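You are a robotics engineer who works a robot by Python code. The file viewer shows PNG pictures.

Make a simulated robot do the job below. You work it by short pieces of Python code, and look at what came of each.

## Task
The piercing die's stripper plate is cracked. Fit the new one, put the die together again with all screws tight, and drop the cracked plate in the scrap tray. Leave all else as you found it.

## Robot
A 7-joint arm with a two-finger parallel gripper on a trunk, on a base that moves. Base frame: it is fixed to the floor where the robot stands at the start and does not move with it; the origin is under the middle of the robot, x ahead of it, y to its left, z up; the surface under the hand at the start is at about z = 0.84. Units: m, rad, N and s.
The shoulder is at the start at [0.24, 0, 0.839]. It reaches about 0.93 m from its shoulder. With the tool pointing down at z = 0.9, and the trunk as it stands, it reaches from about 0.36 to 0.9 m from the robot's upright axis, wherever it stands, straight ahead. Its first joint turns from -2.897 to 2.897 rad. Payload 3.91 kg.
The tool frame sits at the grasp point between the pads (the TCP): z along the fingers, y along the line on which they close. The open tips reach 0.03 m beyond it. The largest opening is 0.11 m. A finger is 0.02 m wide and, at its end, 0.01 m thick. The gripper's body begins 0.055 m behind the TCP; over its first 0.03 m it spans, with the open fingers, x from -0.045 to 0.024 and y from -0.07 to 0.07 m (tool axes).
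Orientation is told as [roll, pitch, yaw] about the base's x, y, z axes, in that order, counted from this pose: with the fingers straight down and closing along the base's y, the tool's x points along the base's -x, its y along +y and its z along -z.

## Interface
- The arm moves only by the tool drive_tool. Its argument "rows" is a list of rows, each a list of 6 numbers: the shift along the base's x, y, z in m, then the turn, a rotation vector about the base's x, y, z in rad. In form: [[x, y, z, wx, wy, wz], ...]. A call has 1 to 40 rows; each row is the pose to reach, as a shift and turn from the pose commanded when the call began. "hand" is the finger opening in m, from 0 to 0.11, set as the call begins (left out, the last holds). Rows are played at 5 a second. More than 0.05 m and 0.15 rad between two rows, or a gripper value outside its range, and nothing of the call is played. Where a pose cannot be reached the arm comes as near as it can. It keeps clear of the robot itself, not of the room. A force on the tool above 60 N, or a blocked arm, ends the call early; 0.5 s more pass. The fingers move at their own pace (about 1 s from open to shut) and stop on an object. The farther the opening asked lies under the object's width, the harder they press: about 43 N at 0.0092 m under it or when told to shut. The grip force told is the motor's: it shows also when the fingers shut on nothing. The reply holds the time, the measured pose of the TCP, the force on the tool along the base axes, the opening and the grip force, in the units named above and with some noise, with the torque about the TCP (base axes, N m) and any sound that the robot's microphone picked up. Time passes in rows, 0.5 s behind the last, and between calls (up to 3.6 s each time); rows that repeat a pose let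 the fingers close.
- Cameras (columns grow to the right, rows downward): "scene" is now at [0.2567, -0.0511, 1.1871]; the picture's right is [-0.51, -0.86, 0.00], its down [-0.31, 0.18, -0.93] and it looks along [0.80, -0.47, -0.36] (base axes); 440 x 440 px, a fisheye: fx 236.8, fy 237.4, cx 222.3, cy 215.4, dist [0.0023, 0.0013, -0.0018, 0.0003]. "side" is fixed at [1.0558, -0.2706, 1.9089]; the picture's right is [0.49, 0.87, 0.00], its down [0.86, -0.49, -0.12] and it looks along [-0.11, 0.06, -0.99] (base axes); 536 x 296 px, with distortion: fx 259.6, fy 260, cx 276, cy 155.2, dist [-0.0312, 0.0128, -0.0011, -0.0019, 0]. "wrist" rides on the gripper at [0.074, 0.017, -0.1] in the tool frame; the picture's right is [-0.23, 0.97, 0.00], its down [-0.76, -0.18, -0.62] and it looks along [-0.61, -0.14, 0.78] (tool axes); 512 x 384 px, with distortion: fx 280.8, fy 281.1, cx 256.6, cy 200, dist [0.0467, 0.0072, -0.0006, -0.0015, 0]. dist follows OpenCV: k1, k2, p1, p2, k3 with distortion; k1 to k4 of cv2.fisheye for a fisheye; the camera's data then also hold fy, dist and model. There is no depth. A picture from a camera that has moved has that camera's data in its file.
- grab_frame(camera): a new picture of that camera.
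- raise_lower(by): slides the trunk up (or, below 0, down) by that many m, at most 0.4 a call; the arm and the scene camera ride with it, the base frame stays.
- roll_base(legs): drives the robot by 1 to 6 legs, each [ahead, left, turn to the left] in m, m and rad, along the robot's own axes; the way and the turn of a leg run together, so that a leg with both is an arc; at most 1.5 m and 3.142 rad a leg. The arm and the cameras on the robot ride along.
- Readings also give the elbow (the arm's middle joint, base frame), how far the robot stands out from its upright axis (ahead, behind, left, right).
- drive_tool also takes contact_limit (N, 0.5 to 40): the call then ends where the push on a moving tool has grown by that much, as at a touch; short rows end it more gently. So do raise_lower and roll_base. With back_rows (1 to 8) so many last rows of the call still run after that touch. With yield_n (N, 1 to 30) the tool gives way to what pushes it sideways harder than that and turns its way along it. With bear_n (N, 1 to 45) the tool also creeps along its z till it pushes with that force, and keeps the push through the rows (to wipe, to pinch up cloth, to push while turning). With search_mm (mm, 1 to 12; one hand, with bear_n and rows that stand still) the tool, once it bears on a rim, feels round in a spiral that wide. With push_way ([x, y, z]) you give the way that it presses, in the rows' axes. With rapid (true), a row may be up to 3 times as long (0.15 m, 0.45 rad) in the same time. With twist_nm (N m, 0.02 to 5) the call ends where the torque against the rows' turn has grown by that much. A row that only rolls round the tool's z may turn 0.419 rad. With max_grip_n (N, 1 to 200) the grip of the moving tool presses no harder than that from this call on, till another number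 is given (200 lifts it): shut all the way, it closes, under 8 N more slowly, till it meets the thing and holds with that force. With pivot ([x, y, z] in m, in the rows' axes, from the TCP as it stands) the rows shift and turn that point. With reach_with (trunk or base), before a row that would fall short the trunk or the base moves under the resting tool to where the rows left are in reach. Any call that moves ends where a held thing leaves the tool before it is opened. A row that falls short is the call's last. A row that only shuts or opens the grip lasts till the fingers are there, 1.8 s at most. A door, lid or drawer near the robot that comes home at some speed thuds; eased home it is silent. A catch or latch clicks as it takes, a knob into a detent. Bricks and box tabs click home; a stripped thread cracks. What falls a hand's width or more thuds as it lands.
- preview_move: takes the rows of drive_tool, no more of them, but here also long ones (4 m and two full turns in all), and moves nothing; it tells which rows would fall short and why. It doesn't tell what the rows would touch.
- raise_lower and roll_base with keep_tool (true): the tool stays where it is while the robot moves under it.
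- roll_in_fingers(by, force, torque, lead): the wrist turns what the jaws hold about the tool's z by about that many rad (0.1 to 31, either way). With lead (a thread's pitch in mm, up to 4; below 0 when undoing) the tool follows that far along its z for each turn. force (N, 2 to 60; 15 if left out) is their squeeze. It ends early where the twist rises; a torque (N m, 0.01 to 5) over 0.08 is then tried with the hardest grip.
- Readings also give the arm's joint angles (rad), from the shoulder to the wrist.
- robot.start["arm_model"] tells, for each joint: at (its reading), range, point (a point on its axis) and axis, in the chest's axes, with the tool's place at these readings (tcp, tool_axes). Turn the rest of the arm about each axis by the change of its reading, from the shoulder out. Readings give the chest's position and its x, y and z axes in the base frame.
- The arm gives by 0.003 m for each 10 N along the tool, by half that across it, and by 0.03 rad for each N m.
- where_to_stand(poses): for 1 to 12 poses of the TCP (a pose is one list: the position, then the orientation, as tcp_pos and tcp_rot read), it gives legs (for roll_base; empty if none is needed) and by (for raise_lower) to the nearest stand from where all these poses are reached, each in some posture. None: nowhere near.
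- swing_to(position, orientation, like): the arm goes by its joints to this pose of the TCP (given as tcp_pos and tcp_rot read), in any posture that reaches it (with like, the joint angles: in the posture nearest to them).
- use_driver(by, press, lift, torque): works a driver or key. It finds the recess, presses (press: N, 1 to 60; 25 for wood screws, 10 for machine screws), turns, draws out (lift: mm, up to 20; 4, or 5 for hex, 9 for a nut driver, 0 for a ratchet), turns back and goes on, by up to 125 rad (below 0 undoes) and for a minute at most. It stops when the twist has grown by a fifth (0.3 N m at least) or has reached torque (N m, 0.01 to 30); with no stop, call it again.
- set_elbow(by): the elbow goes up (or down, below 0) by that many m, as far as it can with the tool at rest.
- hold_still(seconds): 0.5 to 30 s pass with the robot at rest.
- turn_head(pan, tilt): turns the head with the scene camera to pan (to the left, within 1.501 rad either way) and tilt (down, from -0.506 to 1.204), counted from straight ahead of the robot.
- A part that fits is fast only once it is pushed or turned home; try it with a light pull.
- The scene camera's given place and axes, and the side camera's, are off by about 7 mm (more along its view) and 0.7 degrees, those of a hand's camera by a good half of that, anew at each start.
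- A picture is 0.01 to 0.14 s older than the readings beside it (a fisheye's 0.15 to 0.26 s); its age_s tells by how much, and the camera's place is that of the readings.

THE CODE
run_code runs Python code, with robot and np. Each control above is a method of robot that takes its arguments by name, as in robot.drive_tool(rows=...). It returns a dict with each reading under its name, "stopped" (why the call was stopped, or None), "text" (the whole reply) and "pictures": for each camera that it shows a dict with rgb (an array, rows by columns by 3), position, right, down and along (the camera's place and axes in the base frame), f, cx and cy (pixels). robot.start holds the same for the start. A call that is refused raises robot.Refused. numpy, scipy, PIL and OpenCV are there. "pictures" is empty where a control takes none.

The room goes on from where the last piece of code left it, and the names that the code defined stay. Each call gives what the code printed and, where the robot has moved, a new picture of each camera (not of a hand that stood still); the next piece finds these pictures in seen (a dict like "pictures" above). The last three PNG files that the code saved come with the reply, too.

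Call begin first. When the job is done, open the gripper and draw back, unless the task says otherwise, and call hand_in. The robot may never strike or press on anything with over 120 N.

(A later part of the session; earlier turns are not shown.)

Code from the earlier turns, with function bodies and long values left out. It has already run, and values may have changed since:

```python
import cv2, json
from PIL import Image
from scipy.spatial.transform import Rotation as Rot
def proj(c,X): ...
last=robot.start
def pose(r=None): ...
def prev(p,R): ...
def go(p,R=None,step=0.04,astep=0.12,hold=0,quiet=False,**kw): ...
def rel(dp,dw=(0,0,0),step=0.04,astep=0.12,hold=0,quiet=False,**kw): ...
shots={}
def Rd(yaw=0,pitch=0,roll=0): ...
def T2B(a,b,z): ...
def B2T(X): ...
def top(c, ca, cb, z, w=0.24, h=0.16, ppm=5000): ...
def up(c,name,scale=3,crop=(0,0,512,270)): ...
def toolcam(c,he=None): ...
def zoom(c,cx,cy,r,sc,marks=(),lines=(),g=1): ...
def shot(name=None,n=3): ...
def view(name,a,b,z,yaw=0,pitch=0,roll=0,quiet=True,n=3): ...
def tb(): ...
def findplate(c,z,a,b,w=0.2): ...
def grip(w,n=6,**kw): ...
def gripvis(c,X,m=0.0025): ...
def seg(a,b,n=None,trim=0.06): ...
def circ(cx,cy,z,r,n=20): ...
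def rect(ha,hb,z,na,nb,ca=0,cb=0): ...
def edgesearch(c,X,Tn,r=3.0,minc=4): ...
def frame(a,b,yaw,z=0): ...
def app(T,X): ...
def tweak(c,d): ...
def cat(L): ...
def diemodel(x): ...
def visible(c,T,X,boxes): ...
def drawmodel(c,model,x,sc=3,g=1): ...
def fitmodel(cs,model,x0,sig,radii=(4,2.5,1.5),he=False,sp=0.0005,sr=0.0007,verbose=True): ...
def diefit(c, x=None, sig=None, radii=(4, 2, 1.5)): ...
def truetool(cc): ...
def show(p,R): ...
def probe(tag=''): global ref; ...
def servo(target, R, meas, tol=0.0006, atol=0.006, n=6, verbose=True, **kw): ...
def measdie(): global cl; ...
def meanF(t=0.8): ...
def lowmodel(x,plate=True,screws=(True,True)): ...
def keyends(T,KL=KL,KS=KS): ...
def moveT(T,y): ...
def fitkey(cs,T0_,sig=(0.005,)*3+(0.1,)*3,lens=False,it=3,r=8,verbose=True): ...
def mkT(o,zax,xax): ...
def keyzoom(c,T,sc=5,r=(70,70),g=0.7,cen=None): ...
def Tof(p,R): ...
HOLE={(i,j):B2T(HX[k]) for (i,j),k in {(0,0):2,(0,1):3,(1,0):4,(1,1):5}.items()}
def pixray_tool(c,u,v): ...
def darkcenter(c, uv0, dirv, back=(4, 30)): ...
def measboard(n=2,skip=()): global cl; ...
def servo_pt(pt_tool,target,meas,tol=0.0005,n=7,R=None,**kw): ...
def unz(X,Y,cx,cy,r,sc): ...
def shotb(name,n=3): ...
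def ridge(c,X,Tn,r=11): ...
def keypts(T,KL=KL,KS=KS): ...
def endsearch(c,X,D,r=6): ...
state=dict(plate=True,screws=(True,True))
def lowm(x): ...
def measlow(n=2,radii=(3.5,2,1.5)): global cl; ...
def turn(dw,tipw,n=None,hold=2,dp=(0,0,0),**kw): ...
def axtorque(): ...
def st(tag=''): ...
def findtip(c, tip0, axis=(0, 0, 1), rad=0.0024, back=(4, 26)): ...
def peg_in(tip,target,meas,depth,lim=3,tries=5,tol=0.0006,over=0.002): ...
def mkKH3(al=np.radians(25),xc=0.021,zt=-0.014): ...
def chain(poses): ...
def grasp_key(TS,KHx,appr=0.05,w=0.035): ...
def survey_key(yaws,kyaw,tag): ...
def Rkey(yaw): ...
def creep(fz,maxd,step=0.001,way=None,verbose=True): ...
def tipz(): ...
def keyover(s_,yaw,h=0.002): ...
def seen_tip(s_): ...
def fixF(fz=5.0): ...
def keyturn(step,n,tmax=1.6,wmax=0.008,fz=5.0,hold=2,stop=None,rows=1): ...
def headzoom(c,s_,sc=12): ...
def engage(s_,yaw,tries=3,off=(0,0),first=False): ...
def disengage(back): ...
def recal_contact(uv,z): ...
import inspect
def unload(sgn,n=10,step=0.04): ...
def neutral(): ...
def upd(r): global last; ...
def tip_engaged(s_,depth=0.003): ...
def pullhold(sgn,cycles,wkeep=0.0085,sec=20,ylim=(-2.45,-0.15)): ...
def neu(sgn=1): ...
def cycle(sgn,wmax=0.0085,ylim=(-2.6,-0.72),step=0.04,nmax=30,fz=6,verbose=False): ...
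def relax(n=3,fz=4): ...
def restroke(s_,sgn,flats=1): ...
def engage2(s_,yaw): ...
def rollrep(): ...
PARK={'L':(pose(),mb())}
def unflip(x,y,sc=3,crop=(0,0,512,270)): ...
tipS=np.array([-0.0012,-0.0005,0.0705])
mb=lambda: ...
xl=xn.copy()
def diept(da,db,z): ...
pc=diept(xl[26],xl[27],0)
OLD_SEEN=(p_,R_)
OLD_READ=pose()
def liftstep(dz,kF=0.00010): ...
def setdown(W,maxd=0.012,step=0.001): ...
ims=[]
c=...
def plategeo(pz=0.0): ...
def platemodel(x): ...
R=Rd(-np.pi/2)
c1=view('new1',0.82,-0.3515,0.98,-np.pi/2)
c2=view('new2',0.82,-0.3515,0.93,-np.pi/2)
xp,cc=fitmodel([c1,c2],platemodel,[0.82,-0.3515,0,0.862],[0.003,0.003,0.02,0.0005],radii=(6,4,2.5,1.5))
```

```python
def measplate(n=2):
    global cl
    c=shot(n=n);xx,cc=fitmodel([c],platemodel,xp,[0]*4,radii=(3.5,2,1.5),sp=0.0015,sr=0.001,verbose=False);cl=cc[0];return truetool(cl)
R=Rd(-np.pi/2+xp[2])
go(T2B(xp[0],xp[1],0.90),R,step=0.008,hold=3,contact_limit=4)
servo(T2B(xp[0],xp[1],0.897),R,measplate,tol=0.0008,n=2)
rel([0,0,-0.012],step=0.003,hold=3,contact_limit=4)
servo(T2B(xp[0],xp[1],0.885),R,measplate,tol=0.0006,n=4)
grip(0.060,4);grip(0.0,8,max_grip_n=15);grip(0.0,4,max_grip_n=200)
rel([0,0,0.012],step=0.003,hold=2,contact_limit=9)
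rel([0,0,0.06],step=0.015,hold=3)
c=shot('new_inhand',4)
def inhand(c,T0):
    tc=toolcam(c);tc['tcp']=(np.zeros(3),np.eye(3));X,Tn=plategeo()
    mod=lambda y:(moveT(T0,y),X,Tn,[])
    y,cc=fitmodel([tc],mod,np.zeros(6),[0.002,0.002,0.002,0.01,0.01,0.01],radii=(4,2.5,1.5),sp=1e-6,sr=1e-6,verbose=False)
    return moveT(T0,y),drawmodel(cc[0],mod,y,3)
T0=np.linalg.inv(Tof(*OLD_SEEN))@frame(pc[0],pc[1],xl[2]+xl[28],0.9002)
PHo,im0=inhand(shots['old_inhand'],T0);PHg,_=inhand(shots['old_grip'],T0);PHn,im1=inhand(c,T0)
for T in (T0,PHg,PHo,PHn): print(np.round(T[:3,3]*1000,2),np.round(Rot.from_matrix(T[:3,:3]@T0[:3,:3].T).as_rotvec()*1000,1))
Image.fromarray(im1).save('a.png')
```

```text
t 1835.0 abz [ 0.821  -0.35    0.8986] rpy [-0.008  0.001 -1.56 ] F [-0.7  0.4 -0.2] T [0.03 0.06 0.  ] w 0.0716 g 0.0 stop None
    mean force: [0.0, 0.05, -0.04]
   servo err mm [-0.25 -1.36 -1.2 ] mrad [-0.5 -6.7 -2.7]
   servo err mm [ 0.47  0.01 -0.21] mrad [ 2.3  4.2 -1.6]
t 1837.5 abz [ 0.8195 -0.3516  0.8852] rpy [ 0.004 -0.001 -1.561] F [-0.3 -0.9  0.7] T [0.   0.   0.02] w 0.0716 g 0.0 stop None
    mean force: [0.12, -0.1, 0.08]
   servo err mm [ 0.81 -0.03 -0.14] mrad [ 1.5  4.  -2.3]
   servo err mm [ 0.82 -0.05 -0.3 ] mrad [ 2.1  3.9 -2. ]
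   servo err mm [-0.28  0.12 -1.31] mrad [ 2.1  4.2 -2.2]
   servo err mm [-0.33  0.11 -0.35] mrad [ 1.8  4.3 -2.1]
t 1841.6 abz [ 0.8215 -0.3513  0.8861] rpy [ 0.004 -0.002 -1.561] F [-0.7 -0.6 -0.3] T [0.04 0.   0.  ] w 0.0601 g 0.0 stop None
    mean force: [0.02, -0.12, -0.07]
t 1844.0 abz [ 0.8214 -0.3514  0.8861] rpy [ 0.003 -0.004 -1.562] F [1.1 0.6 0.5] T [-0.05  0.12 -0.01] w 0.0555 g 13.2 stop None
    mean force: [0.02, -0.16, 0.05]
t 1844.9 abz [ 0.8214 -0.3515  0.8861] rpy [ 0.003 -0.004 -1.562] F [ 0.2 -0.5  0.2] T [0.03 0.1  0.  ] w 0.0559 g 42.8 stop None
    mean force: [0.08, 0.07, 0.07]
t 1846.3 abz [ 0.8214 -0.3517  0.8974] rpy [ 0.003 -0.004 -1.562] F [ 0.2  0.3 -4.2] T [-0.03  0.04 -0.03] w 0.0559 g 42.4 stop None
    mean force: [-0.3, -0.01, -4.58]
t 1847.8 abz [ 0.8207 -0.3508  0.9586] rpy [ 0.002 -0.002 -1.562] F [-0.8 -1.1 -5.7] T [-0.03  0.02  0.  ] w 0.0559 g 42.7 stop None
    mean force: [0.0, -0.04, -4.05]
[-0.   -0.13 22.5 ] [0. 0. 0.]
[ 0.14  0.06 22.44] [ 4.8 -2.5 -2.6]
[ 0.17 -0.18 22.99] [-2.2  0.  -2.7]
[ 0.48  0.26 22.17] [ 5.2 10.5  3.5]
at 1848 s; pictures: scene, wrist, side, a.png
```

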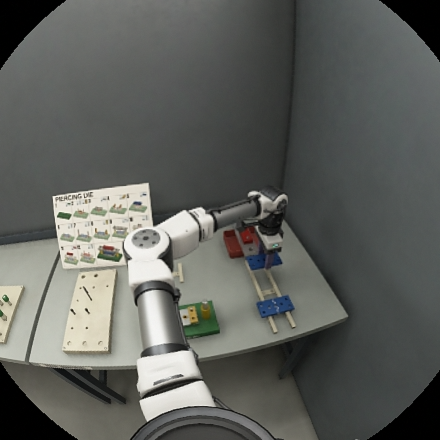

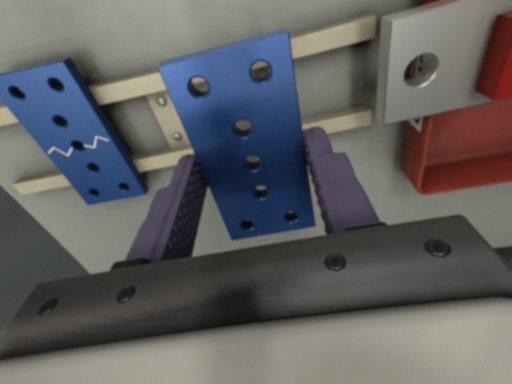

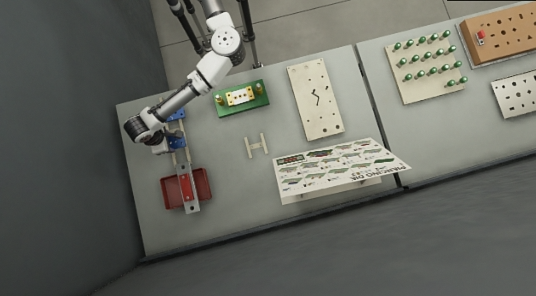

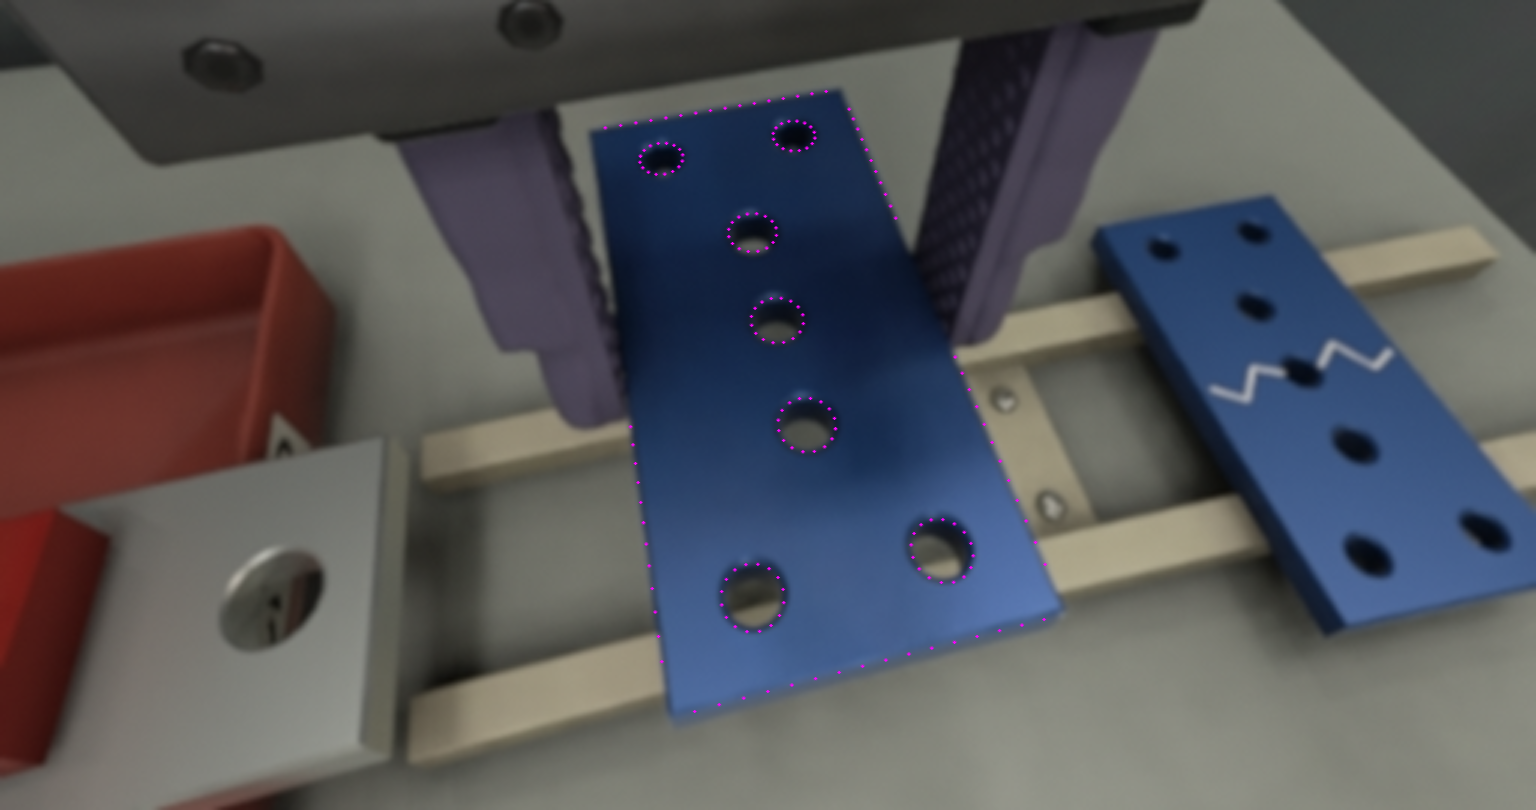

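```python
state['plate']=False;state['screws']=(False,False)
def measheld(n=3):
    global cl,heldm
    c=shot(n=n);zt=pose()[0][2]-0.0225
    def heldm(x):
        T,X,Tn,boxes=lowm(x);return T,X,Tn,boxes+[([-0.030,-0.057,zt-0.012],[0.030,0.057,zt+0.001])]
    xx,cc=fitmodel([c],heldm,xl,[0]*len(xl),radii=(3.5,2,1.5),sp=0.001,sr=0.001,verbose=False);cl=cc[0];return truetool(cl)
pS,RS=OLD_SEEN;RS=Rd(-np.pi/2+xl[2]+0.004,-0.003,-0.003)
rel([0,0,0.05],step=0.02,quiet=True)
go(pS+[0,0,0.085],RS,step=0.03,hold=1,quiet=True)
go(pS+[0,0,0.025],RS,step=0.008,hold=3,contact_limit=5)
servo(pS+[0,0,0.014],RS,measheld,tol=0.0005,n=5)
print('read',np.round(show(*pose()),4),'old read',np.round(show(*OLD_READ),4))
Image.fromarray(drawmodel(cl,heldm,xl,3)).save('a.png')
```

```text
t 1856.0 abz [ 0.6916 -0.0503  0.9481] rpy [-0.004 -0.003 -1.545] F [-0.9  0.7 -5.2] T [ 0.02 -0.01  0.01] w 0.0559 g 42.6 stop None
    mean force: [0.07, 0.01, -4.35]
   servo err mm [  0.55   0.65 -10.04] mrad [-0.5 -1.2 -2.4]
   servo err mm [1.09 1.71 0.8 ] mrad [-0.9 -0.8 -3.5]
   servo err mm [-0.83 -1.17 -1.8 ] mrad [-0.5 -1.2 -2.2]
   servo err mm [-0.84 -0.1  -0.15] mrad [-0.5 -1.  -2.7]
   servo err mm [-0.83 -0.16 -0.19] mrad [-0.5 -1.1 -2.7]
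   servo err mm [ 0.21 -0.3   0.26] mrad [-0.  -0.6 -2.6]
read [ 0.6924 -0.0501  0.9376 -0.004  -0.003  -1.5447] old read [ 0.6938 -0.0506  0.9233 -0.005  -0.003  -1.5457]
at 1861 s; pictures: scene, wrist, side, a.png
```

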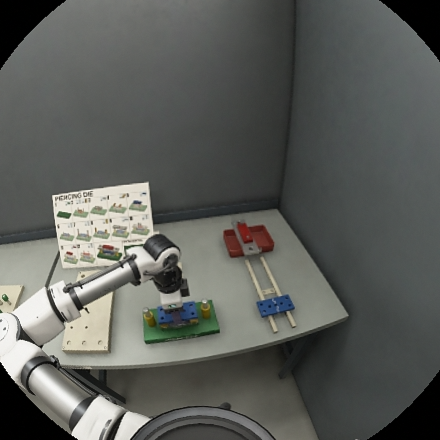

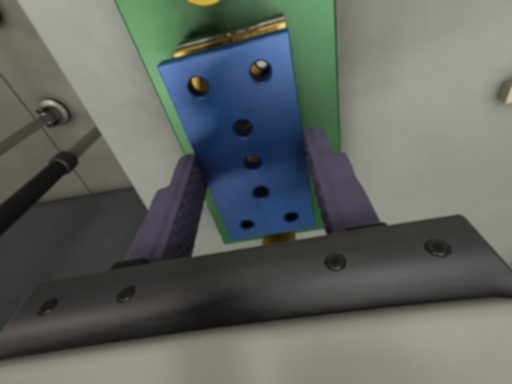

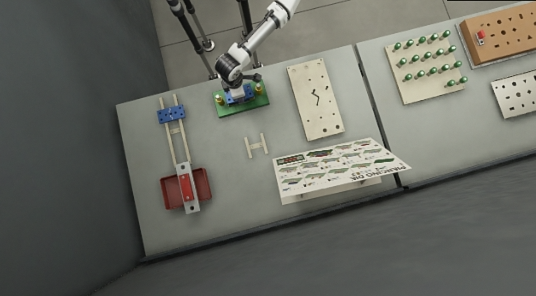

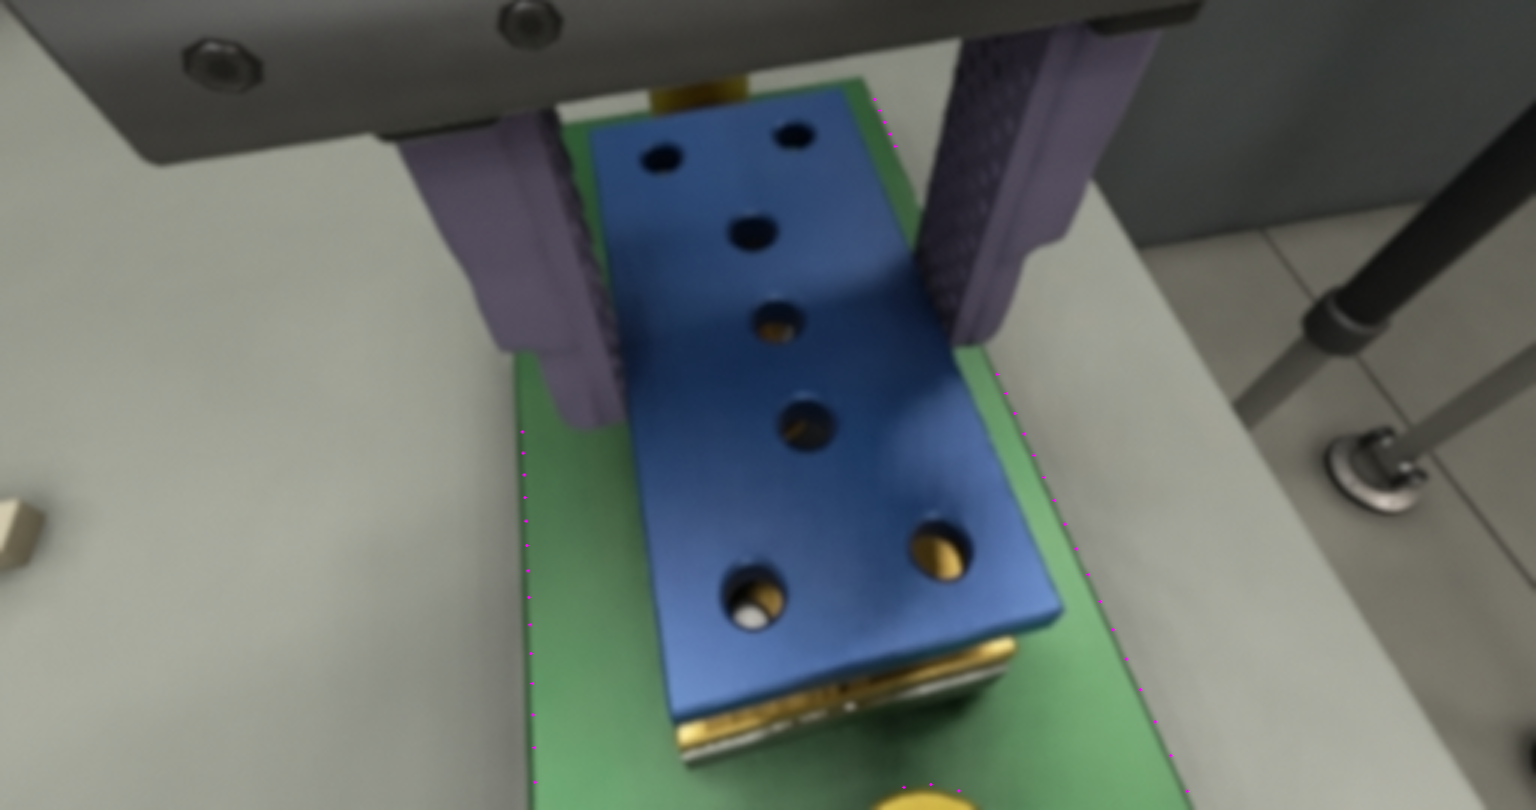

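```python
rel(T2B(0.0005,0,-0.003),hold=3,quiet=True)
p_,R_=measheld();print('err',np.round(B2T(pS-p_)*1000,2))
for i in range(16):
    liftstep(-0.001)
    if last['mean force'][2]>-0.5: break
p_,R_=measheld();print('err',np.round(B2T(pS-p_)*1000,2))
up(cl,'a.png',3)
```

```text
err [  0.43  -0.66 -10.65]
    [ 0.6927 -0.0498  0.932  -0.004  -0.005  -1.5447] F [ 0.9  0.4 -3.2] T [-0.01 -0.04  0.02] 0.0559
    [ 0.6922 -0.0494  0.9312 -0.006  -0.003  -1.5447] F [ 0.7 -0.3 -4. ] T [-0.03  0.02  0.03] 0.0559
    [ 0.6917 -0.0491  0.9309 -0.002  -0.005  -1.5447] F [ 1.9 -0.6 -4. ] T [-0.02 -0.08  0.02] 0.0559
    [ 0.6916 -0.0504  0.9316 -0.     -0.004  -1.5427] F [ 2.4 -0.7 -3.6] T [ 0.01 -0.11 -0.02] 0.0559
    [ 0.6921 -0.049   0.9306 -0.005  -0.003  -1.5457] F [ 0.2 -0.5 -4.4] T [ 0.01 -0.01  0.01] 0.0559
    [ 0.6932 -0.0489  0.928  -0.005  -0.003  -1.5457] F [-0.2 -0.1 -4.9] T [ 0.02 -0.01  0.01] 0.0559
    [ 0.6933 -0.0489  0.9275 -0.005  -0.003  -1.5457] F [-0.  -0.2 -4.6] T [0.   0.03 0.  ] 0.0559
    [ 0.6935 -0.0501  0.925  -0.005  -0.003  -1.5457] F [-0.4 -0.1 -4.4] T [-0.03 -0.02 -0.04] 0.0559
    [ 0.6936 -0.0498  0.9258 -0.007  -0.003  -1.5457] F [-0.1 -0.1 -4.6] T [ 0.01  0.   -0.02] 0.0559
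    [ 0.6925 -0.05    0.9254 -0.007  -0.003  -1.5457] F [-0.4 -0.1 -4.4] T [-0.   -0.02 -0.02] 0.0559
    [ 0.6926 -0.0496  0.9251 -0.005  -0.005  -1.5457] F [-1.  -0.9 -3.8] T [-0.04  0.04 -0.06] 0.0559
    [ 0.694  -0.0486  0.9236 -0.005  -0.003  -1.5457] F [-0.7 -0.7 -4. ] T [-0.02  0.05 -0.02] 0.0559
    [ 0.6935 -0.0488  0.9226  0.002  -0.004  -1.5457] F [ 1.2 -1.1 -0.6] T [-0.   -0.16 -0.05] 0.0559
    [ 0.6934 -0.0488  0.9226  0.002  -0.004  -1.5457] F [ 1.4 -0.6 -0.4] T [ 0.18 -0.14 -0.02] 0.0559
err [-0.08 -0.62  0.75]
at 1875 s; pictures: scene, wrist, side, a.png
```

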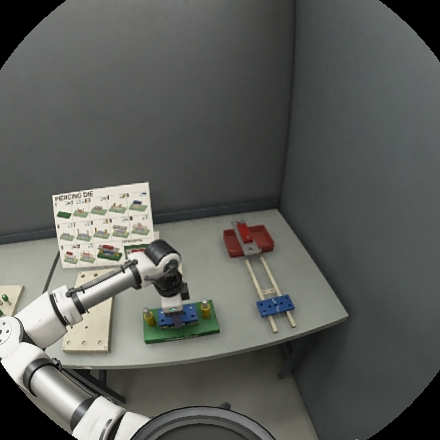

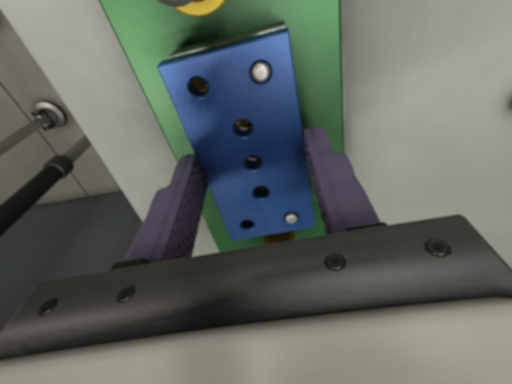

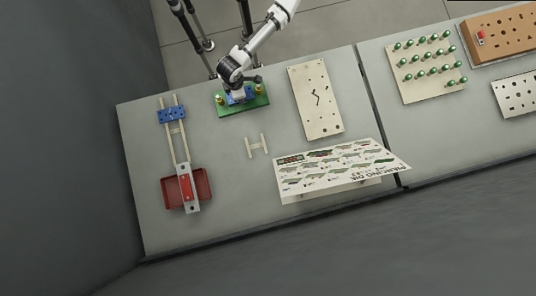

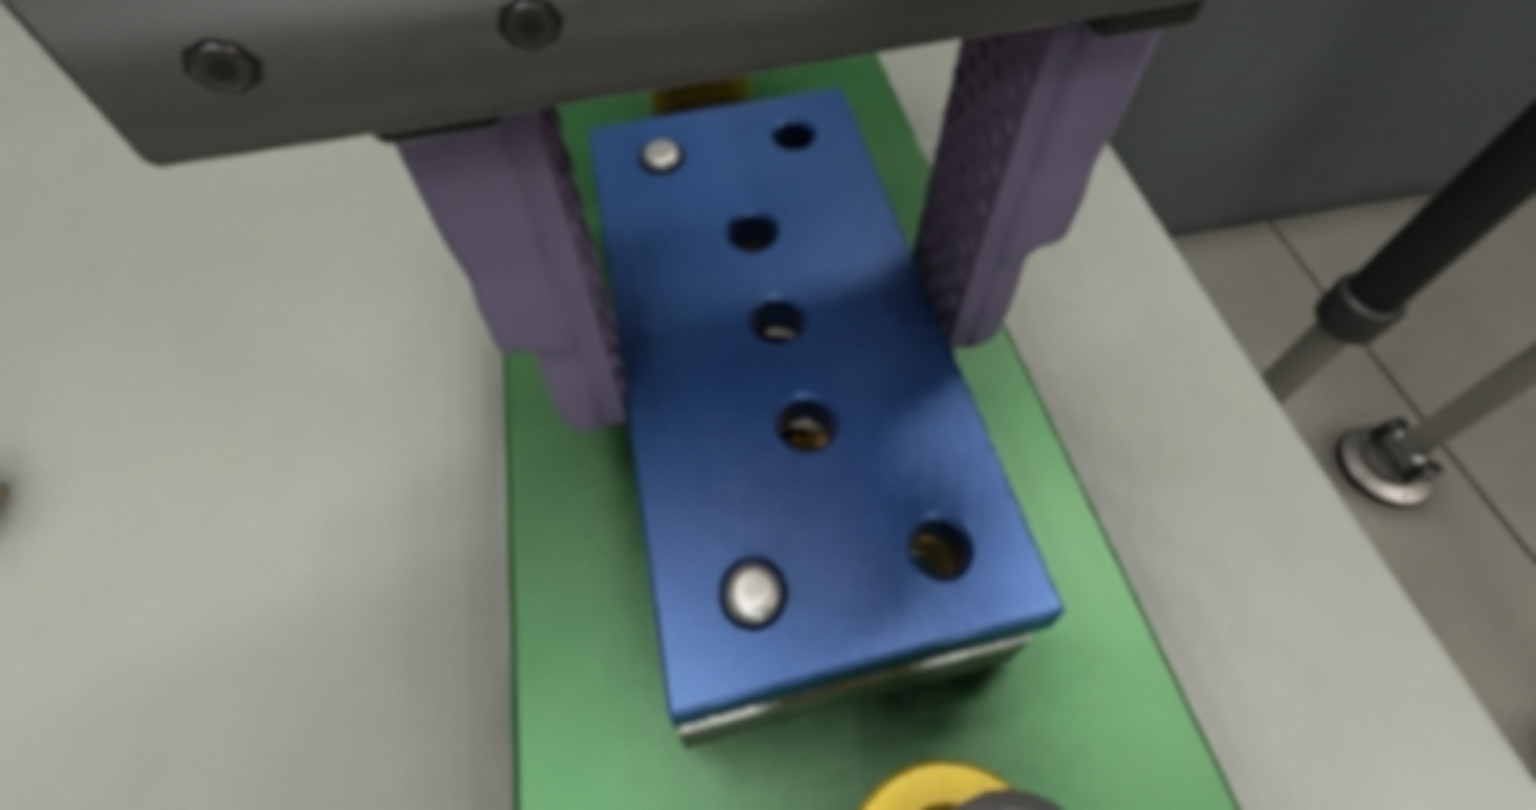

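```python
grip(0.062,4);grip(0.074,3)
rel([0,0,0.03],step=0.006,hold=1,quiet=True,contact_limit=4);rel([0,0,0.045],step=0.02,quiet=True)
state['plate']=True;state['screws']=(True,True)
ims=[]
for i,(a,b,z,yw,pt) in [(1,(0.6925,-0.05,1.0,-np.pi/2,0)),(0,(0.70,-0.05,1.0,0,0)),(3,(0.70,-0.05,0.99,0,-0.35)),(2,(0.6925,-0.05,0.99,1.3,0))]:
    c=view(('ref_new',i),a,b,z,yw,pt)
    if c is not None: ims.append(cv2.resize(c['rgb'][:270][::-1,::-1],None,fx=1.8,fy=1.8,interpolation=cv2.INTER_CUBIC))
Image.fromarray(np.vstack([np.hstack(ims[:2]),np.hstack(ims[2:])])).save('a.png')
sig=np.zeros(len(xl));sig[:3]=[0.001,0.001,0.005];sig[5]=0.001;sig[14:18]=0.0007;sig[26:29]=[0.001,0.001,0.01]
xn,cc=fitmodel([shots[('ref_new',i)] for i in range(4)],lowm,xl,sig,sp=0.0008,sr=0.001)
print(np.round((xn-xl)*1000,2))
```

```text
t 1876.8 abz [ 0.6934 -0.0488  0.9226] rpy [ 0.002 -0.004 -1.546] F [ 0.4  0.6 -1. ] T [0.02 0.06 0.02] w 0.0619 g 0.2 stop None
    mean force: [-0.16, -0.05, -0.38]
t 1878.0 abz [ 0.6934 -0.0488  0.9226] rpy [ 0.002 -0.004 -1.546] F [ 0.2 -0.5 -0.3] T [-0.04  0.01 -0.02] w 0.0741 g 0.1 stop None
    mean force: [0.18, -0.01, 0.0]
fit [ 0.6924 -0.0503  0.0208  0.0275  0.0545  0.9003  0.02    0.0046  0.0142  0.0431  0.0032  0.899   0.0044  0.8998 -0.0146  0.0436 -0.0141 -0.042   0.0533  0.1084  0.8666  0.0816  0.9457  0.0069
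  0.9153  0.0127 -0.0005  0.0009  0.0061] n [350, 314, 308, 299] cost/pt 0.211
[-0.04 -0.12  1.36  0.    0.    0.12  0.    0.    0.    0.    0.    0.    0.    0.    0.11  0.67 -0.12  0.7   0.    0.    0.    0.    0.    0.    0.    0.    0.02  0.71 -2.15]
at 1889 s; pictures: scene, wrist, side, a.png
```

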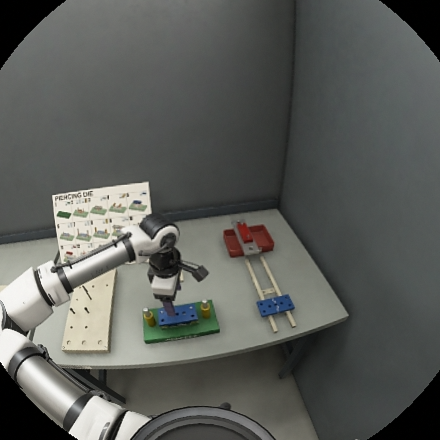

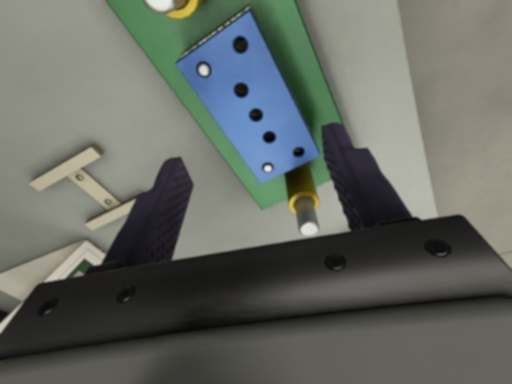

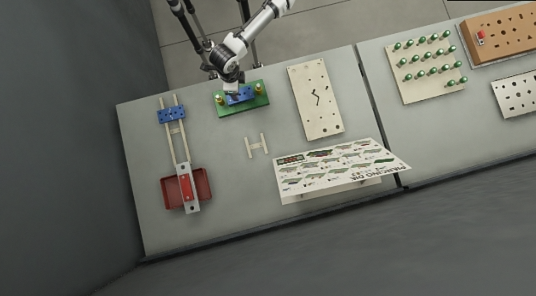

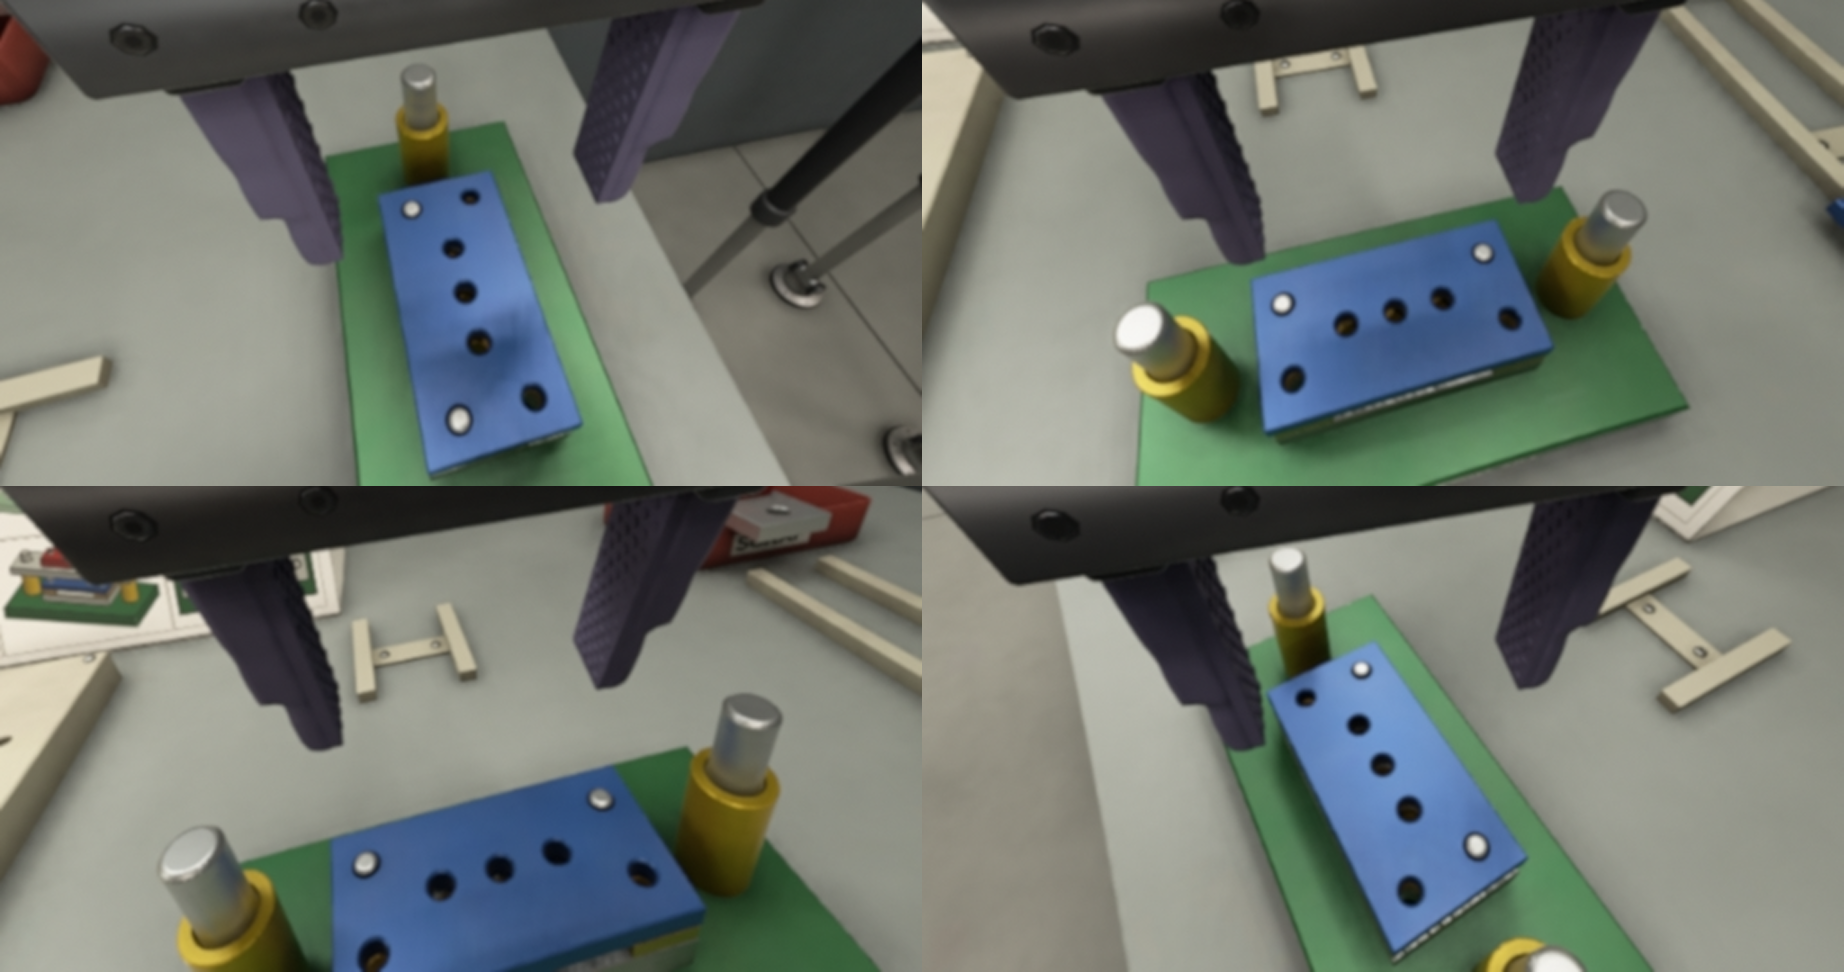

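```python
xl=xn.copy()
def platerel(n=4):
    global cl
    c=shot(n=n);sig=np.zeros(len(xl));sig[26:29]=[0.002,0.002,0.01]
    state['screws']=(False,False)
    x,cc=fitmodel([c],lowm,xl,sig,radii=(3.5,2,1.5),sp=0.001,sr=0.001,verbose=False);cl=cc[0];state['screws']=(True,True)
    return x[26:29]
# the same measure on the old plate's pictures, to see this view's bias
sig=np.zeros(len(xl));sig[26:29]=[0.002,0.002,0.01];state['screws']=(False,False)
for k in ('old_grip',('ref_old',1),('ref_new',1),('ref_old',0),('ref_new',0),('ref_old',2),('ref_new',2)):
    x,cc=fitmodel([shots[k]],lowm,xl,sig,radii=(3.5,2,1.5),sp=0.001,sr=0.001,verbose=False);print(k,np.round(x[26:29]*1000,2))
state['screws']=(True,True)
pc=diept(xl[26],xl[27],0);R=Rd(-np.pi/2+xl[2]+0.002)
go(T2B(pc[0],pc[1],0.99),R,hand=0.072,quiet=True)
go(T2B(pc[0],pc[1],0.94),R,step=0.012,hold=3,contact_limit=4,quiet=True)
print(np.round(platerel()*1000,2))
servo(T2B(pc[0],pc[1],0.935),R,measlow,tol=0.0008,n=2)
rel([0,0,-0.012],step=0.003,hold=3,contact_limit=4,quiet=True)
servo(T2B(pc[0],pc[1],0.923),R,measlow,tol=0.0006,n=3)
print(np.round(platerel()*1000,2))
```

```text
old_grip [-0.39  0.17 10.21]
('ref_old', 1) [-0.52  0.13 10.83]
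('ref_new', 1) [-0.48  0.9   8.53]
('ref_old', 0) [-0.55  0.26  8.13]
('ref_new', 0) [-0.58  0.88  7.34]
('ref_old', 2) [-0.55  0.46  8.  ]
('ref_new', 2) [-0.52  1.05  5.85]
[-0.19  0.98  7.56]
   servo err mm [ 1.17 -1.69 -5.83] mrad [-0.9 -0.1 -0.1]
   servo err mm [-0.01 -0.06 -0.65] mrad [-0.7  0.1 -0. ]
   servo err mm [-0.82  0.28 -1.06] mrad [-0.4 -0.1 -0. ]
   servo err mm [ 0.18  0.11 -0.24] mrad [-1.  -0.7 -0.3]
[-0.26  0.97  7.92]
at 1901 s; pictures: scene, wrist, side
```

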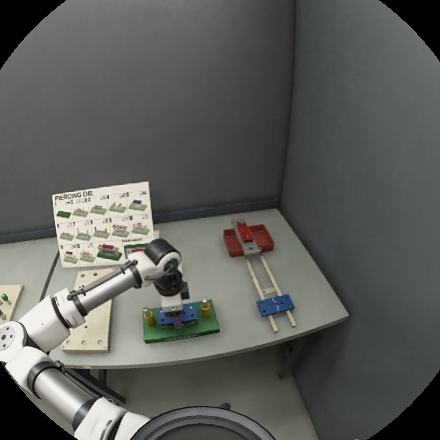

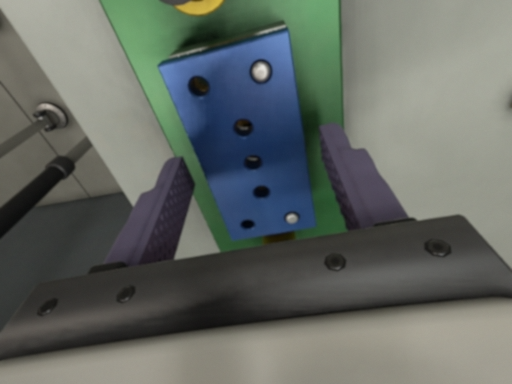

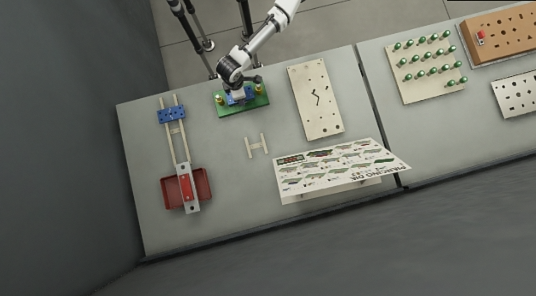

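```python
grip(0.060,4);grip(0.0,8,max_grip_n=15)
for i in range(7):
    e=platerel();F=B2T(last.get('mean force',last['contact_force']));print('plate off',np.round(e*1000,2),'F',np.round(F,1))
    if abs(e[0])<0.0004 and abs(e[1])<0.0003 and abs(e[2])<0.006: break
    dz=0.0004 if F[2]>1.0 else 0
    rel(T2B(-e[0]*0.7,-e[1]*0.7,dz),[0,0,-e[2]*0.6*(abs(e[2])>0.005)],hold=3,quiet=True)
grip(0.062,4);grip(0.072,3)
print('plate off',np.round(platerel()*1000,2))
up(cl,'a.png',3)
```

```text
t 1902.7 abz [ 0.6922 -0.0494  0.9238] rpy [ 0.     0.    -1.548] F [-0.1  0.3 -0.4] T [-0.05  0.02  0.01] w 0.0601 g 0.1 stop None
    mean force: [0.11, 0.24, -0.05]
t 1905.1 abz [ 0.6924 -0.0495  0.9239] rpy [ 0.     0.    -1.548] F [-0.3 -0.4  0.6] T [ 0.04  0.09 -0.02] w 0.056 g 13.1 stop None
    mean force: [0.09, -0.02, 0.16]
plate off [-0.44  0.89  9.11] F [0.1 0.  0.2]
plate off [-0.43  0.84  8.72] F [-0.  -0.2 -0. ]
plate off [-0.18  0.42  1.48] F [0.3 1.4 0.3]
plate off [-0.3   0.01  1.51] F [1.  1.9 0.4]
t 1909.2 abz [ 0.6927 -0.0516  0.9231] rpy [ 0.001  0.002 -1.556] F [ 0.1 -0.6 -0.3] T [-0.01  0.01  0.  ] w 0.0619 g 0.1 stop None
    mean force: [0.61, 0.56, -0.01]
t 1910.4 abz [ 0.6927 -0.0516  0.9231] rpy [ 0.001  0.002 -1.556] F [-0.6 -0.5  0.4] T [-0.01  0.02  0.02] w 0.0719 g 0.2 stop None
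    mean force: [0.06, -0.15, -0.05]
plate off [-0.03 -0.43  2.92]
at 1910 s; pictures: scene, wrist, side, a.png
```

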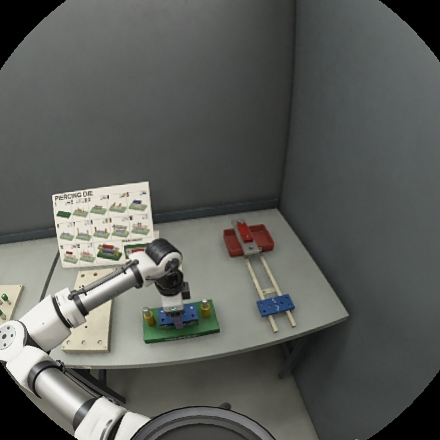

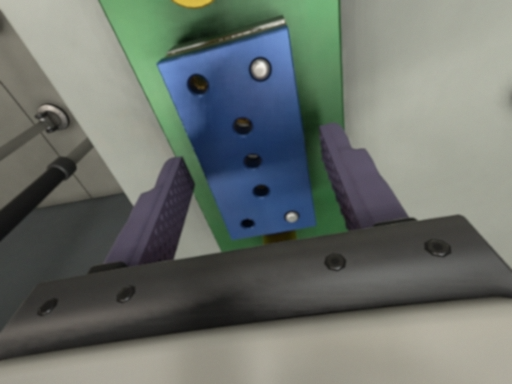

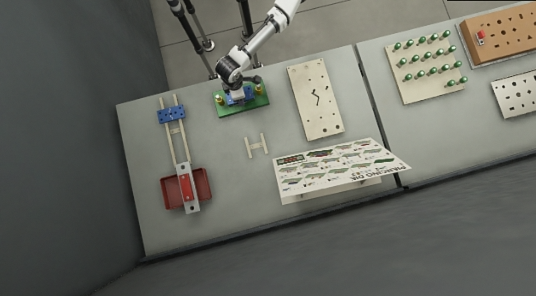

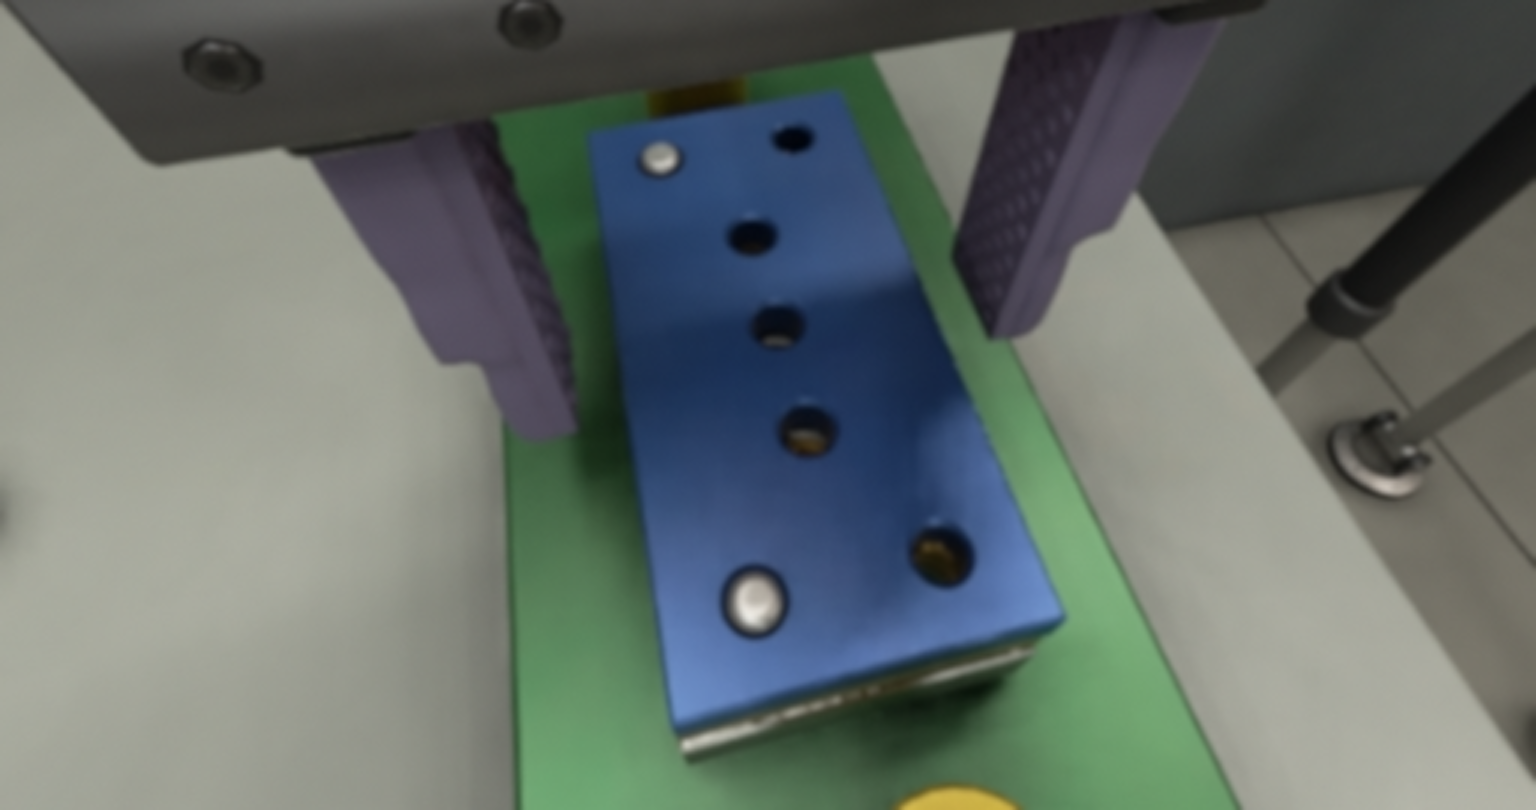

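```python
xl[26:29]=[-0.0001,-0.0002,0.002];xl[14:18]=[-0.0142,0.0428,-0.0140,-0.0432]
SCR={'L':diept(-0.014,0.043,0.904),'R':diept(-0.014,-0.043,0.904)}
rel([0,0,0.03],step=0.006,hold=1,quiet=True,contact_limit=4);rel([0,0,0.07],step=0.03,quiet=True)
def headcentre(c,guess):
    # middle of the dark head as seen, in tool coordinates at the head's top
    return None
def fetch(s_,hole,yaw,skip):
    global tipS
    R=Rd(yaw);mb=lambda:measboard(2,skip=skip)
    pg=T2B(hole[0],hole[1],0.9135)
    p=pg+[0,0,0.11];t=prev(p,R);assert 'every row' in t,t
    go(p,R,hand=0.018,quiet=True)
    go(pg+[0,0,0.012],R,step=0.012,hold=3,quiet=True,contact_limit=4);assert not last['stopped']
    servo(pg+[0,0,0.010],R,mb,tol=0.001,n=2)
    rel([0,0,-0.010],step=0.003,hold=3,quiet=True,contact_limit=4)
    servo(pg,R,mb,tol=0.0006,n=4)
    c=shot('tmp',3);i1=zoom(c,252,155,(30,30),8,proj(toolcam(c),[[0,0,0.0245]]),g=0.6)[::-1,::-1]
    grip(0.0,8,max_grip_n=15)
    c=shot('tmp',3);i2=zoom(c,252,155,(30,30),8,proj(toolcam(c),[[0,0,0.0245]]),g=0.6)[::-1,::-1]
    for i in range(3):
        rel([0,0,0.009],step=0.002,hold=2,quiet=True,contact_limit=5);st(i);assert not last['stopped']
    rel([0,0,0.06],step=0.012,hold=3,quiet=True)
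    c=shot('tmp',4);t_,ue,w_=findtip(c,np.array([0,0,0.0700]),(0,0,1),rad=0.0025,back=(3,12));print('tip',t_,ue,w_)
    i3=zoom(c,252,145,(30,30),8,proj(toolcam(c),[[0,0,0.0245],t_]),g=0.6)[::-1,::-1]
    Image.fromarray(np.hstack([i1,i2,i3])).save('a.png');tipS=t_
go(T2B(0.70,0.10,1.04),Rd(-1.0),quiet=True)
print(np.round(show(*PARK['R'][1]),4),np.round(show(*PARK['L'][1]),4))
fetch('R',HOLE[0,0],-0.8,(2,3,4))
```

```text
[ 0.75    0.2491  0.9126 -0.0054  0.0046 -0.803 ] [ 0.7492  0.3057  0.9133 -0.0016 -0.0058 -0.0019]
   servo err mm [-0.63  0.87 -1.73] mrad [-1.1 -4.6 -0.4]
   servo err mm [ 0.17 -0.28  0.36] mrad [-0.6 -4.5  0.2]
   servo err mm [-0.69 -0.07  0.22] mrad [-1.2 -4.6 -0. ]
   servo err mm [-0.72 -0.09  0.14] mrad [-1.2 -4.6 -0. ]
   servo err mm [-0.71 -0.09  0.17] mrad [-1.2 -4.6 -0.1]
   servo err mm [ 0.63 -0.3   0.15] mrad [-1.  -4.7  0.1]
   servo err mm [0.79 0.72 0.2 ] mrad [-1.3 -4.8  0. ]
t 1929.8 abz [0.7483 0.2484 0.9138] rpy [-0.003  0.004 -0.799] F [-0.9 -0.  -0.3] T [-0.01 -0.   -0.02] w 0.0087 g 26.6 stop None
    mean force: [0.11, -0.1, -0.17]
0 abz [0.7499 0.249  0.9227] rpy [-0.003  0.004 -0.801] F [0.1 0.2 0.3] T [-0.02 -0.04 -0.02] Tz -0.01 w 0.0087 g 26.4 
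1 abz [0.7492 0.2497 0.9336] rpy [-0.003  0.004 -0.799] F [ 0.2  0.1 -0. ] T [ 0.01  0.   -0.03] Tz -0.02 w 0.0087 g 26.3 
2 abz [0.7486 0.2498 0.9405] rpy [-0.003  0.004 -0.799] F [-0.1 -0.1  0.1] T [ 0.01 -0.08  0.  ] Tz -0.01 w 0.0087 g 26.5 
tip [-0.0011  0.0005  0.07  ] [253.8397 126.5267] 8.903153665363789
at 1936 s; pictures: scene, wrist, side, a.png
```

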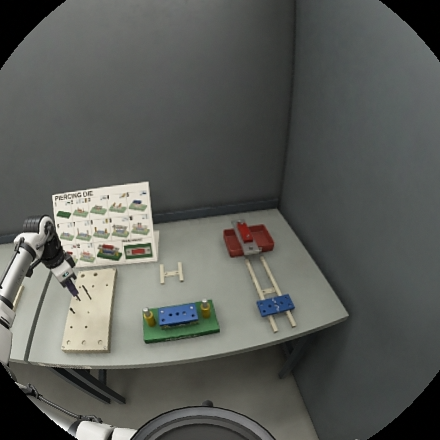

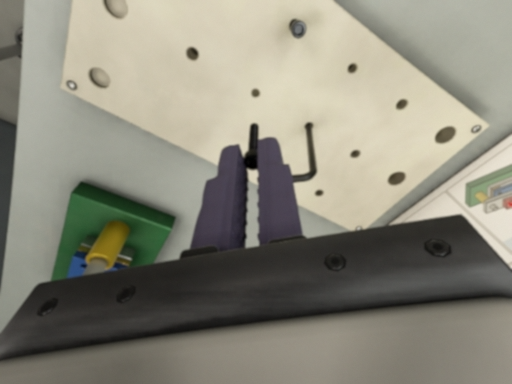

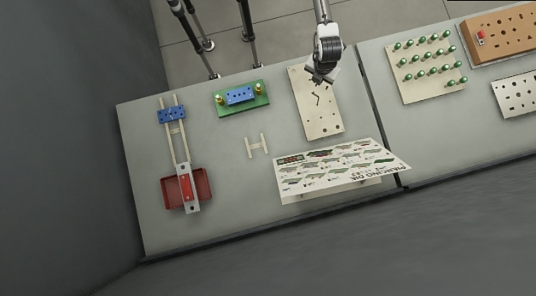

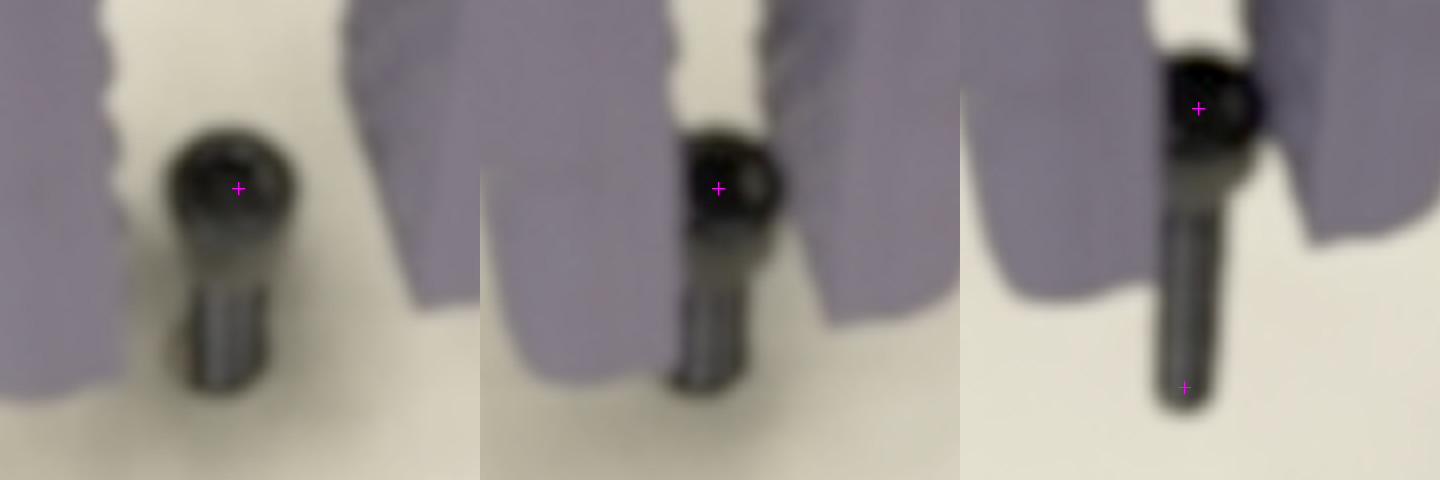

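```python
def insert_screw(s_,yaw=0.0):
    R=Rd(yaw);tg=T2B(SCR[s_][0],SCR[s_][1],0.900)
    rel([0,0,0.035],step=0.02,quiet=True)
    go(T2B(0.70,0.10,1.05),Rd(yaw-0.2),quiet=True)
    go(tg+[0,0,0.08]-R@tipS,R,quiet=True)
    go(tg+[0,0,0.01]-R@tipS,R,step=0.012,hold=3,quiet=True,contact_limit=4)
    servo_pt(tipS,tg+[0,0,0.003],measlow,tol=0.0006,n=4)
    ims=[zoom(cl,252,140,(40,40),6,proj(toolcam(cl),[tipS]),g=0.7)[::-1,::-1]]
    for k in range(16):
        p_,R_=measlow(2);tp=p_+R_@tipS;e=tg-tp
        dxy=np.r_[e[:2],0]*(0.6 if np.hypot(*e[:2])>0.0005 else 0)
        z=tp[2];dz=0.004 if z>0.872 else 0.002
        rel(dxy+[0,0,-dz],step=0.0015,hold=3,quiet=True);F=np.array(last['mean force'])
        print('   tip z %.4f'%z,'err',np.round(B2T(e)[:2]*1000,1),'->',tb(),np.round(B2T(F),1))
        if F[2]>1.0: break
    p_,R_=measlow(3);print('tip z %.4f'%(p_+R_@tipS)[2],'seen',np.round(show(p_,R_),4))
    ims.append(zoom(cl,252,140,(40,40),6,proj(toolcam(cl),[tipS]),g=0.7)[::-1,::-1]);Image.fromarray(np.hstack(ims)).save('a.png')
state['screws']=(True,True)
insert_screw('R')
```

```text
point err mm [-0.7   1.08 -8.28]
   point err mm [ 0.06 -0.43  0.53]
   tip z 0.9025 err [ 0.1 -0.5] -> [ 0.6777 -0.0928  0.9696] [0.1 0.1 0. ]
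   tip z 0.8989 err [-0.9 -0.6] -> [ 0.677  -0.0934  0.9654] [-0.  -0.  -0.2]
   tip z 0.8954 err [ 0.2 -0.9] -> [ 0.6788 -0.0934  0.9624] [ 0.5 -0.1 -0.1]
   tip z 0.8923 err [-1.2 -0.7] -> [ 0.6774 -0.0933  0.9578] [-0.3  0.2 -0.2]
   tip z 0.8872 err [ 0.3 -1.1] -> [ 0.6769 -0.0951  0.9538] [-0.1 -0.1 -0.2]
   tip z 0.8835 err [0.9 0.2] -> [ 0.6774 -0.0942  0.9504] [-0.2 -0.  -0.3]
   tip z 0.8797 err [0.1 0.4] -> [ 0.6781 -0.0949  0.9465] [-0.1 -0.2 -0. ]
   tip z 0.8760 err [-0.1  0.6] -> [ 0.6786 -0.0936  0.9425] [-0.   0.1 -0.5]
   tip z 0.8723 err [-0.3 -0.6] -> [ 0.6787 -0.0935  0.9381] [ 0.1  0.1 -0.1]
   tip z 0.8688 err [ 0.2 -0.5] -> [ 0.6779 -0.0949  0.9364] [-0.  -0.2  0.4]
   tip z 0.8663 err [-0.   0.5] -> [ 0.678  -0.0945  0.9337] [ 0.1  0.8 -0.2]
   tip z 0.8651 err [-0.1  0.1] -> [ 0.6785 -0.0945  0.9338] [2.5 2.8 1.8]
tip z 0.8643 seen [ 0.6782 -0.0937  0.9343 -0.0011 -0.0043 -0.0004]
at 1960 s; pictures: scene, wrist, side, a.png
```

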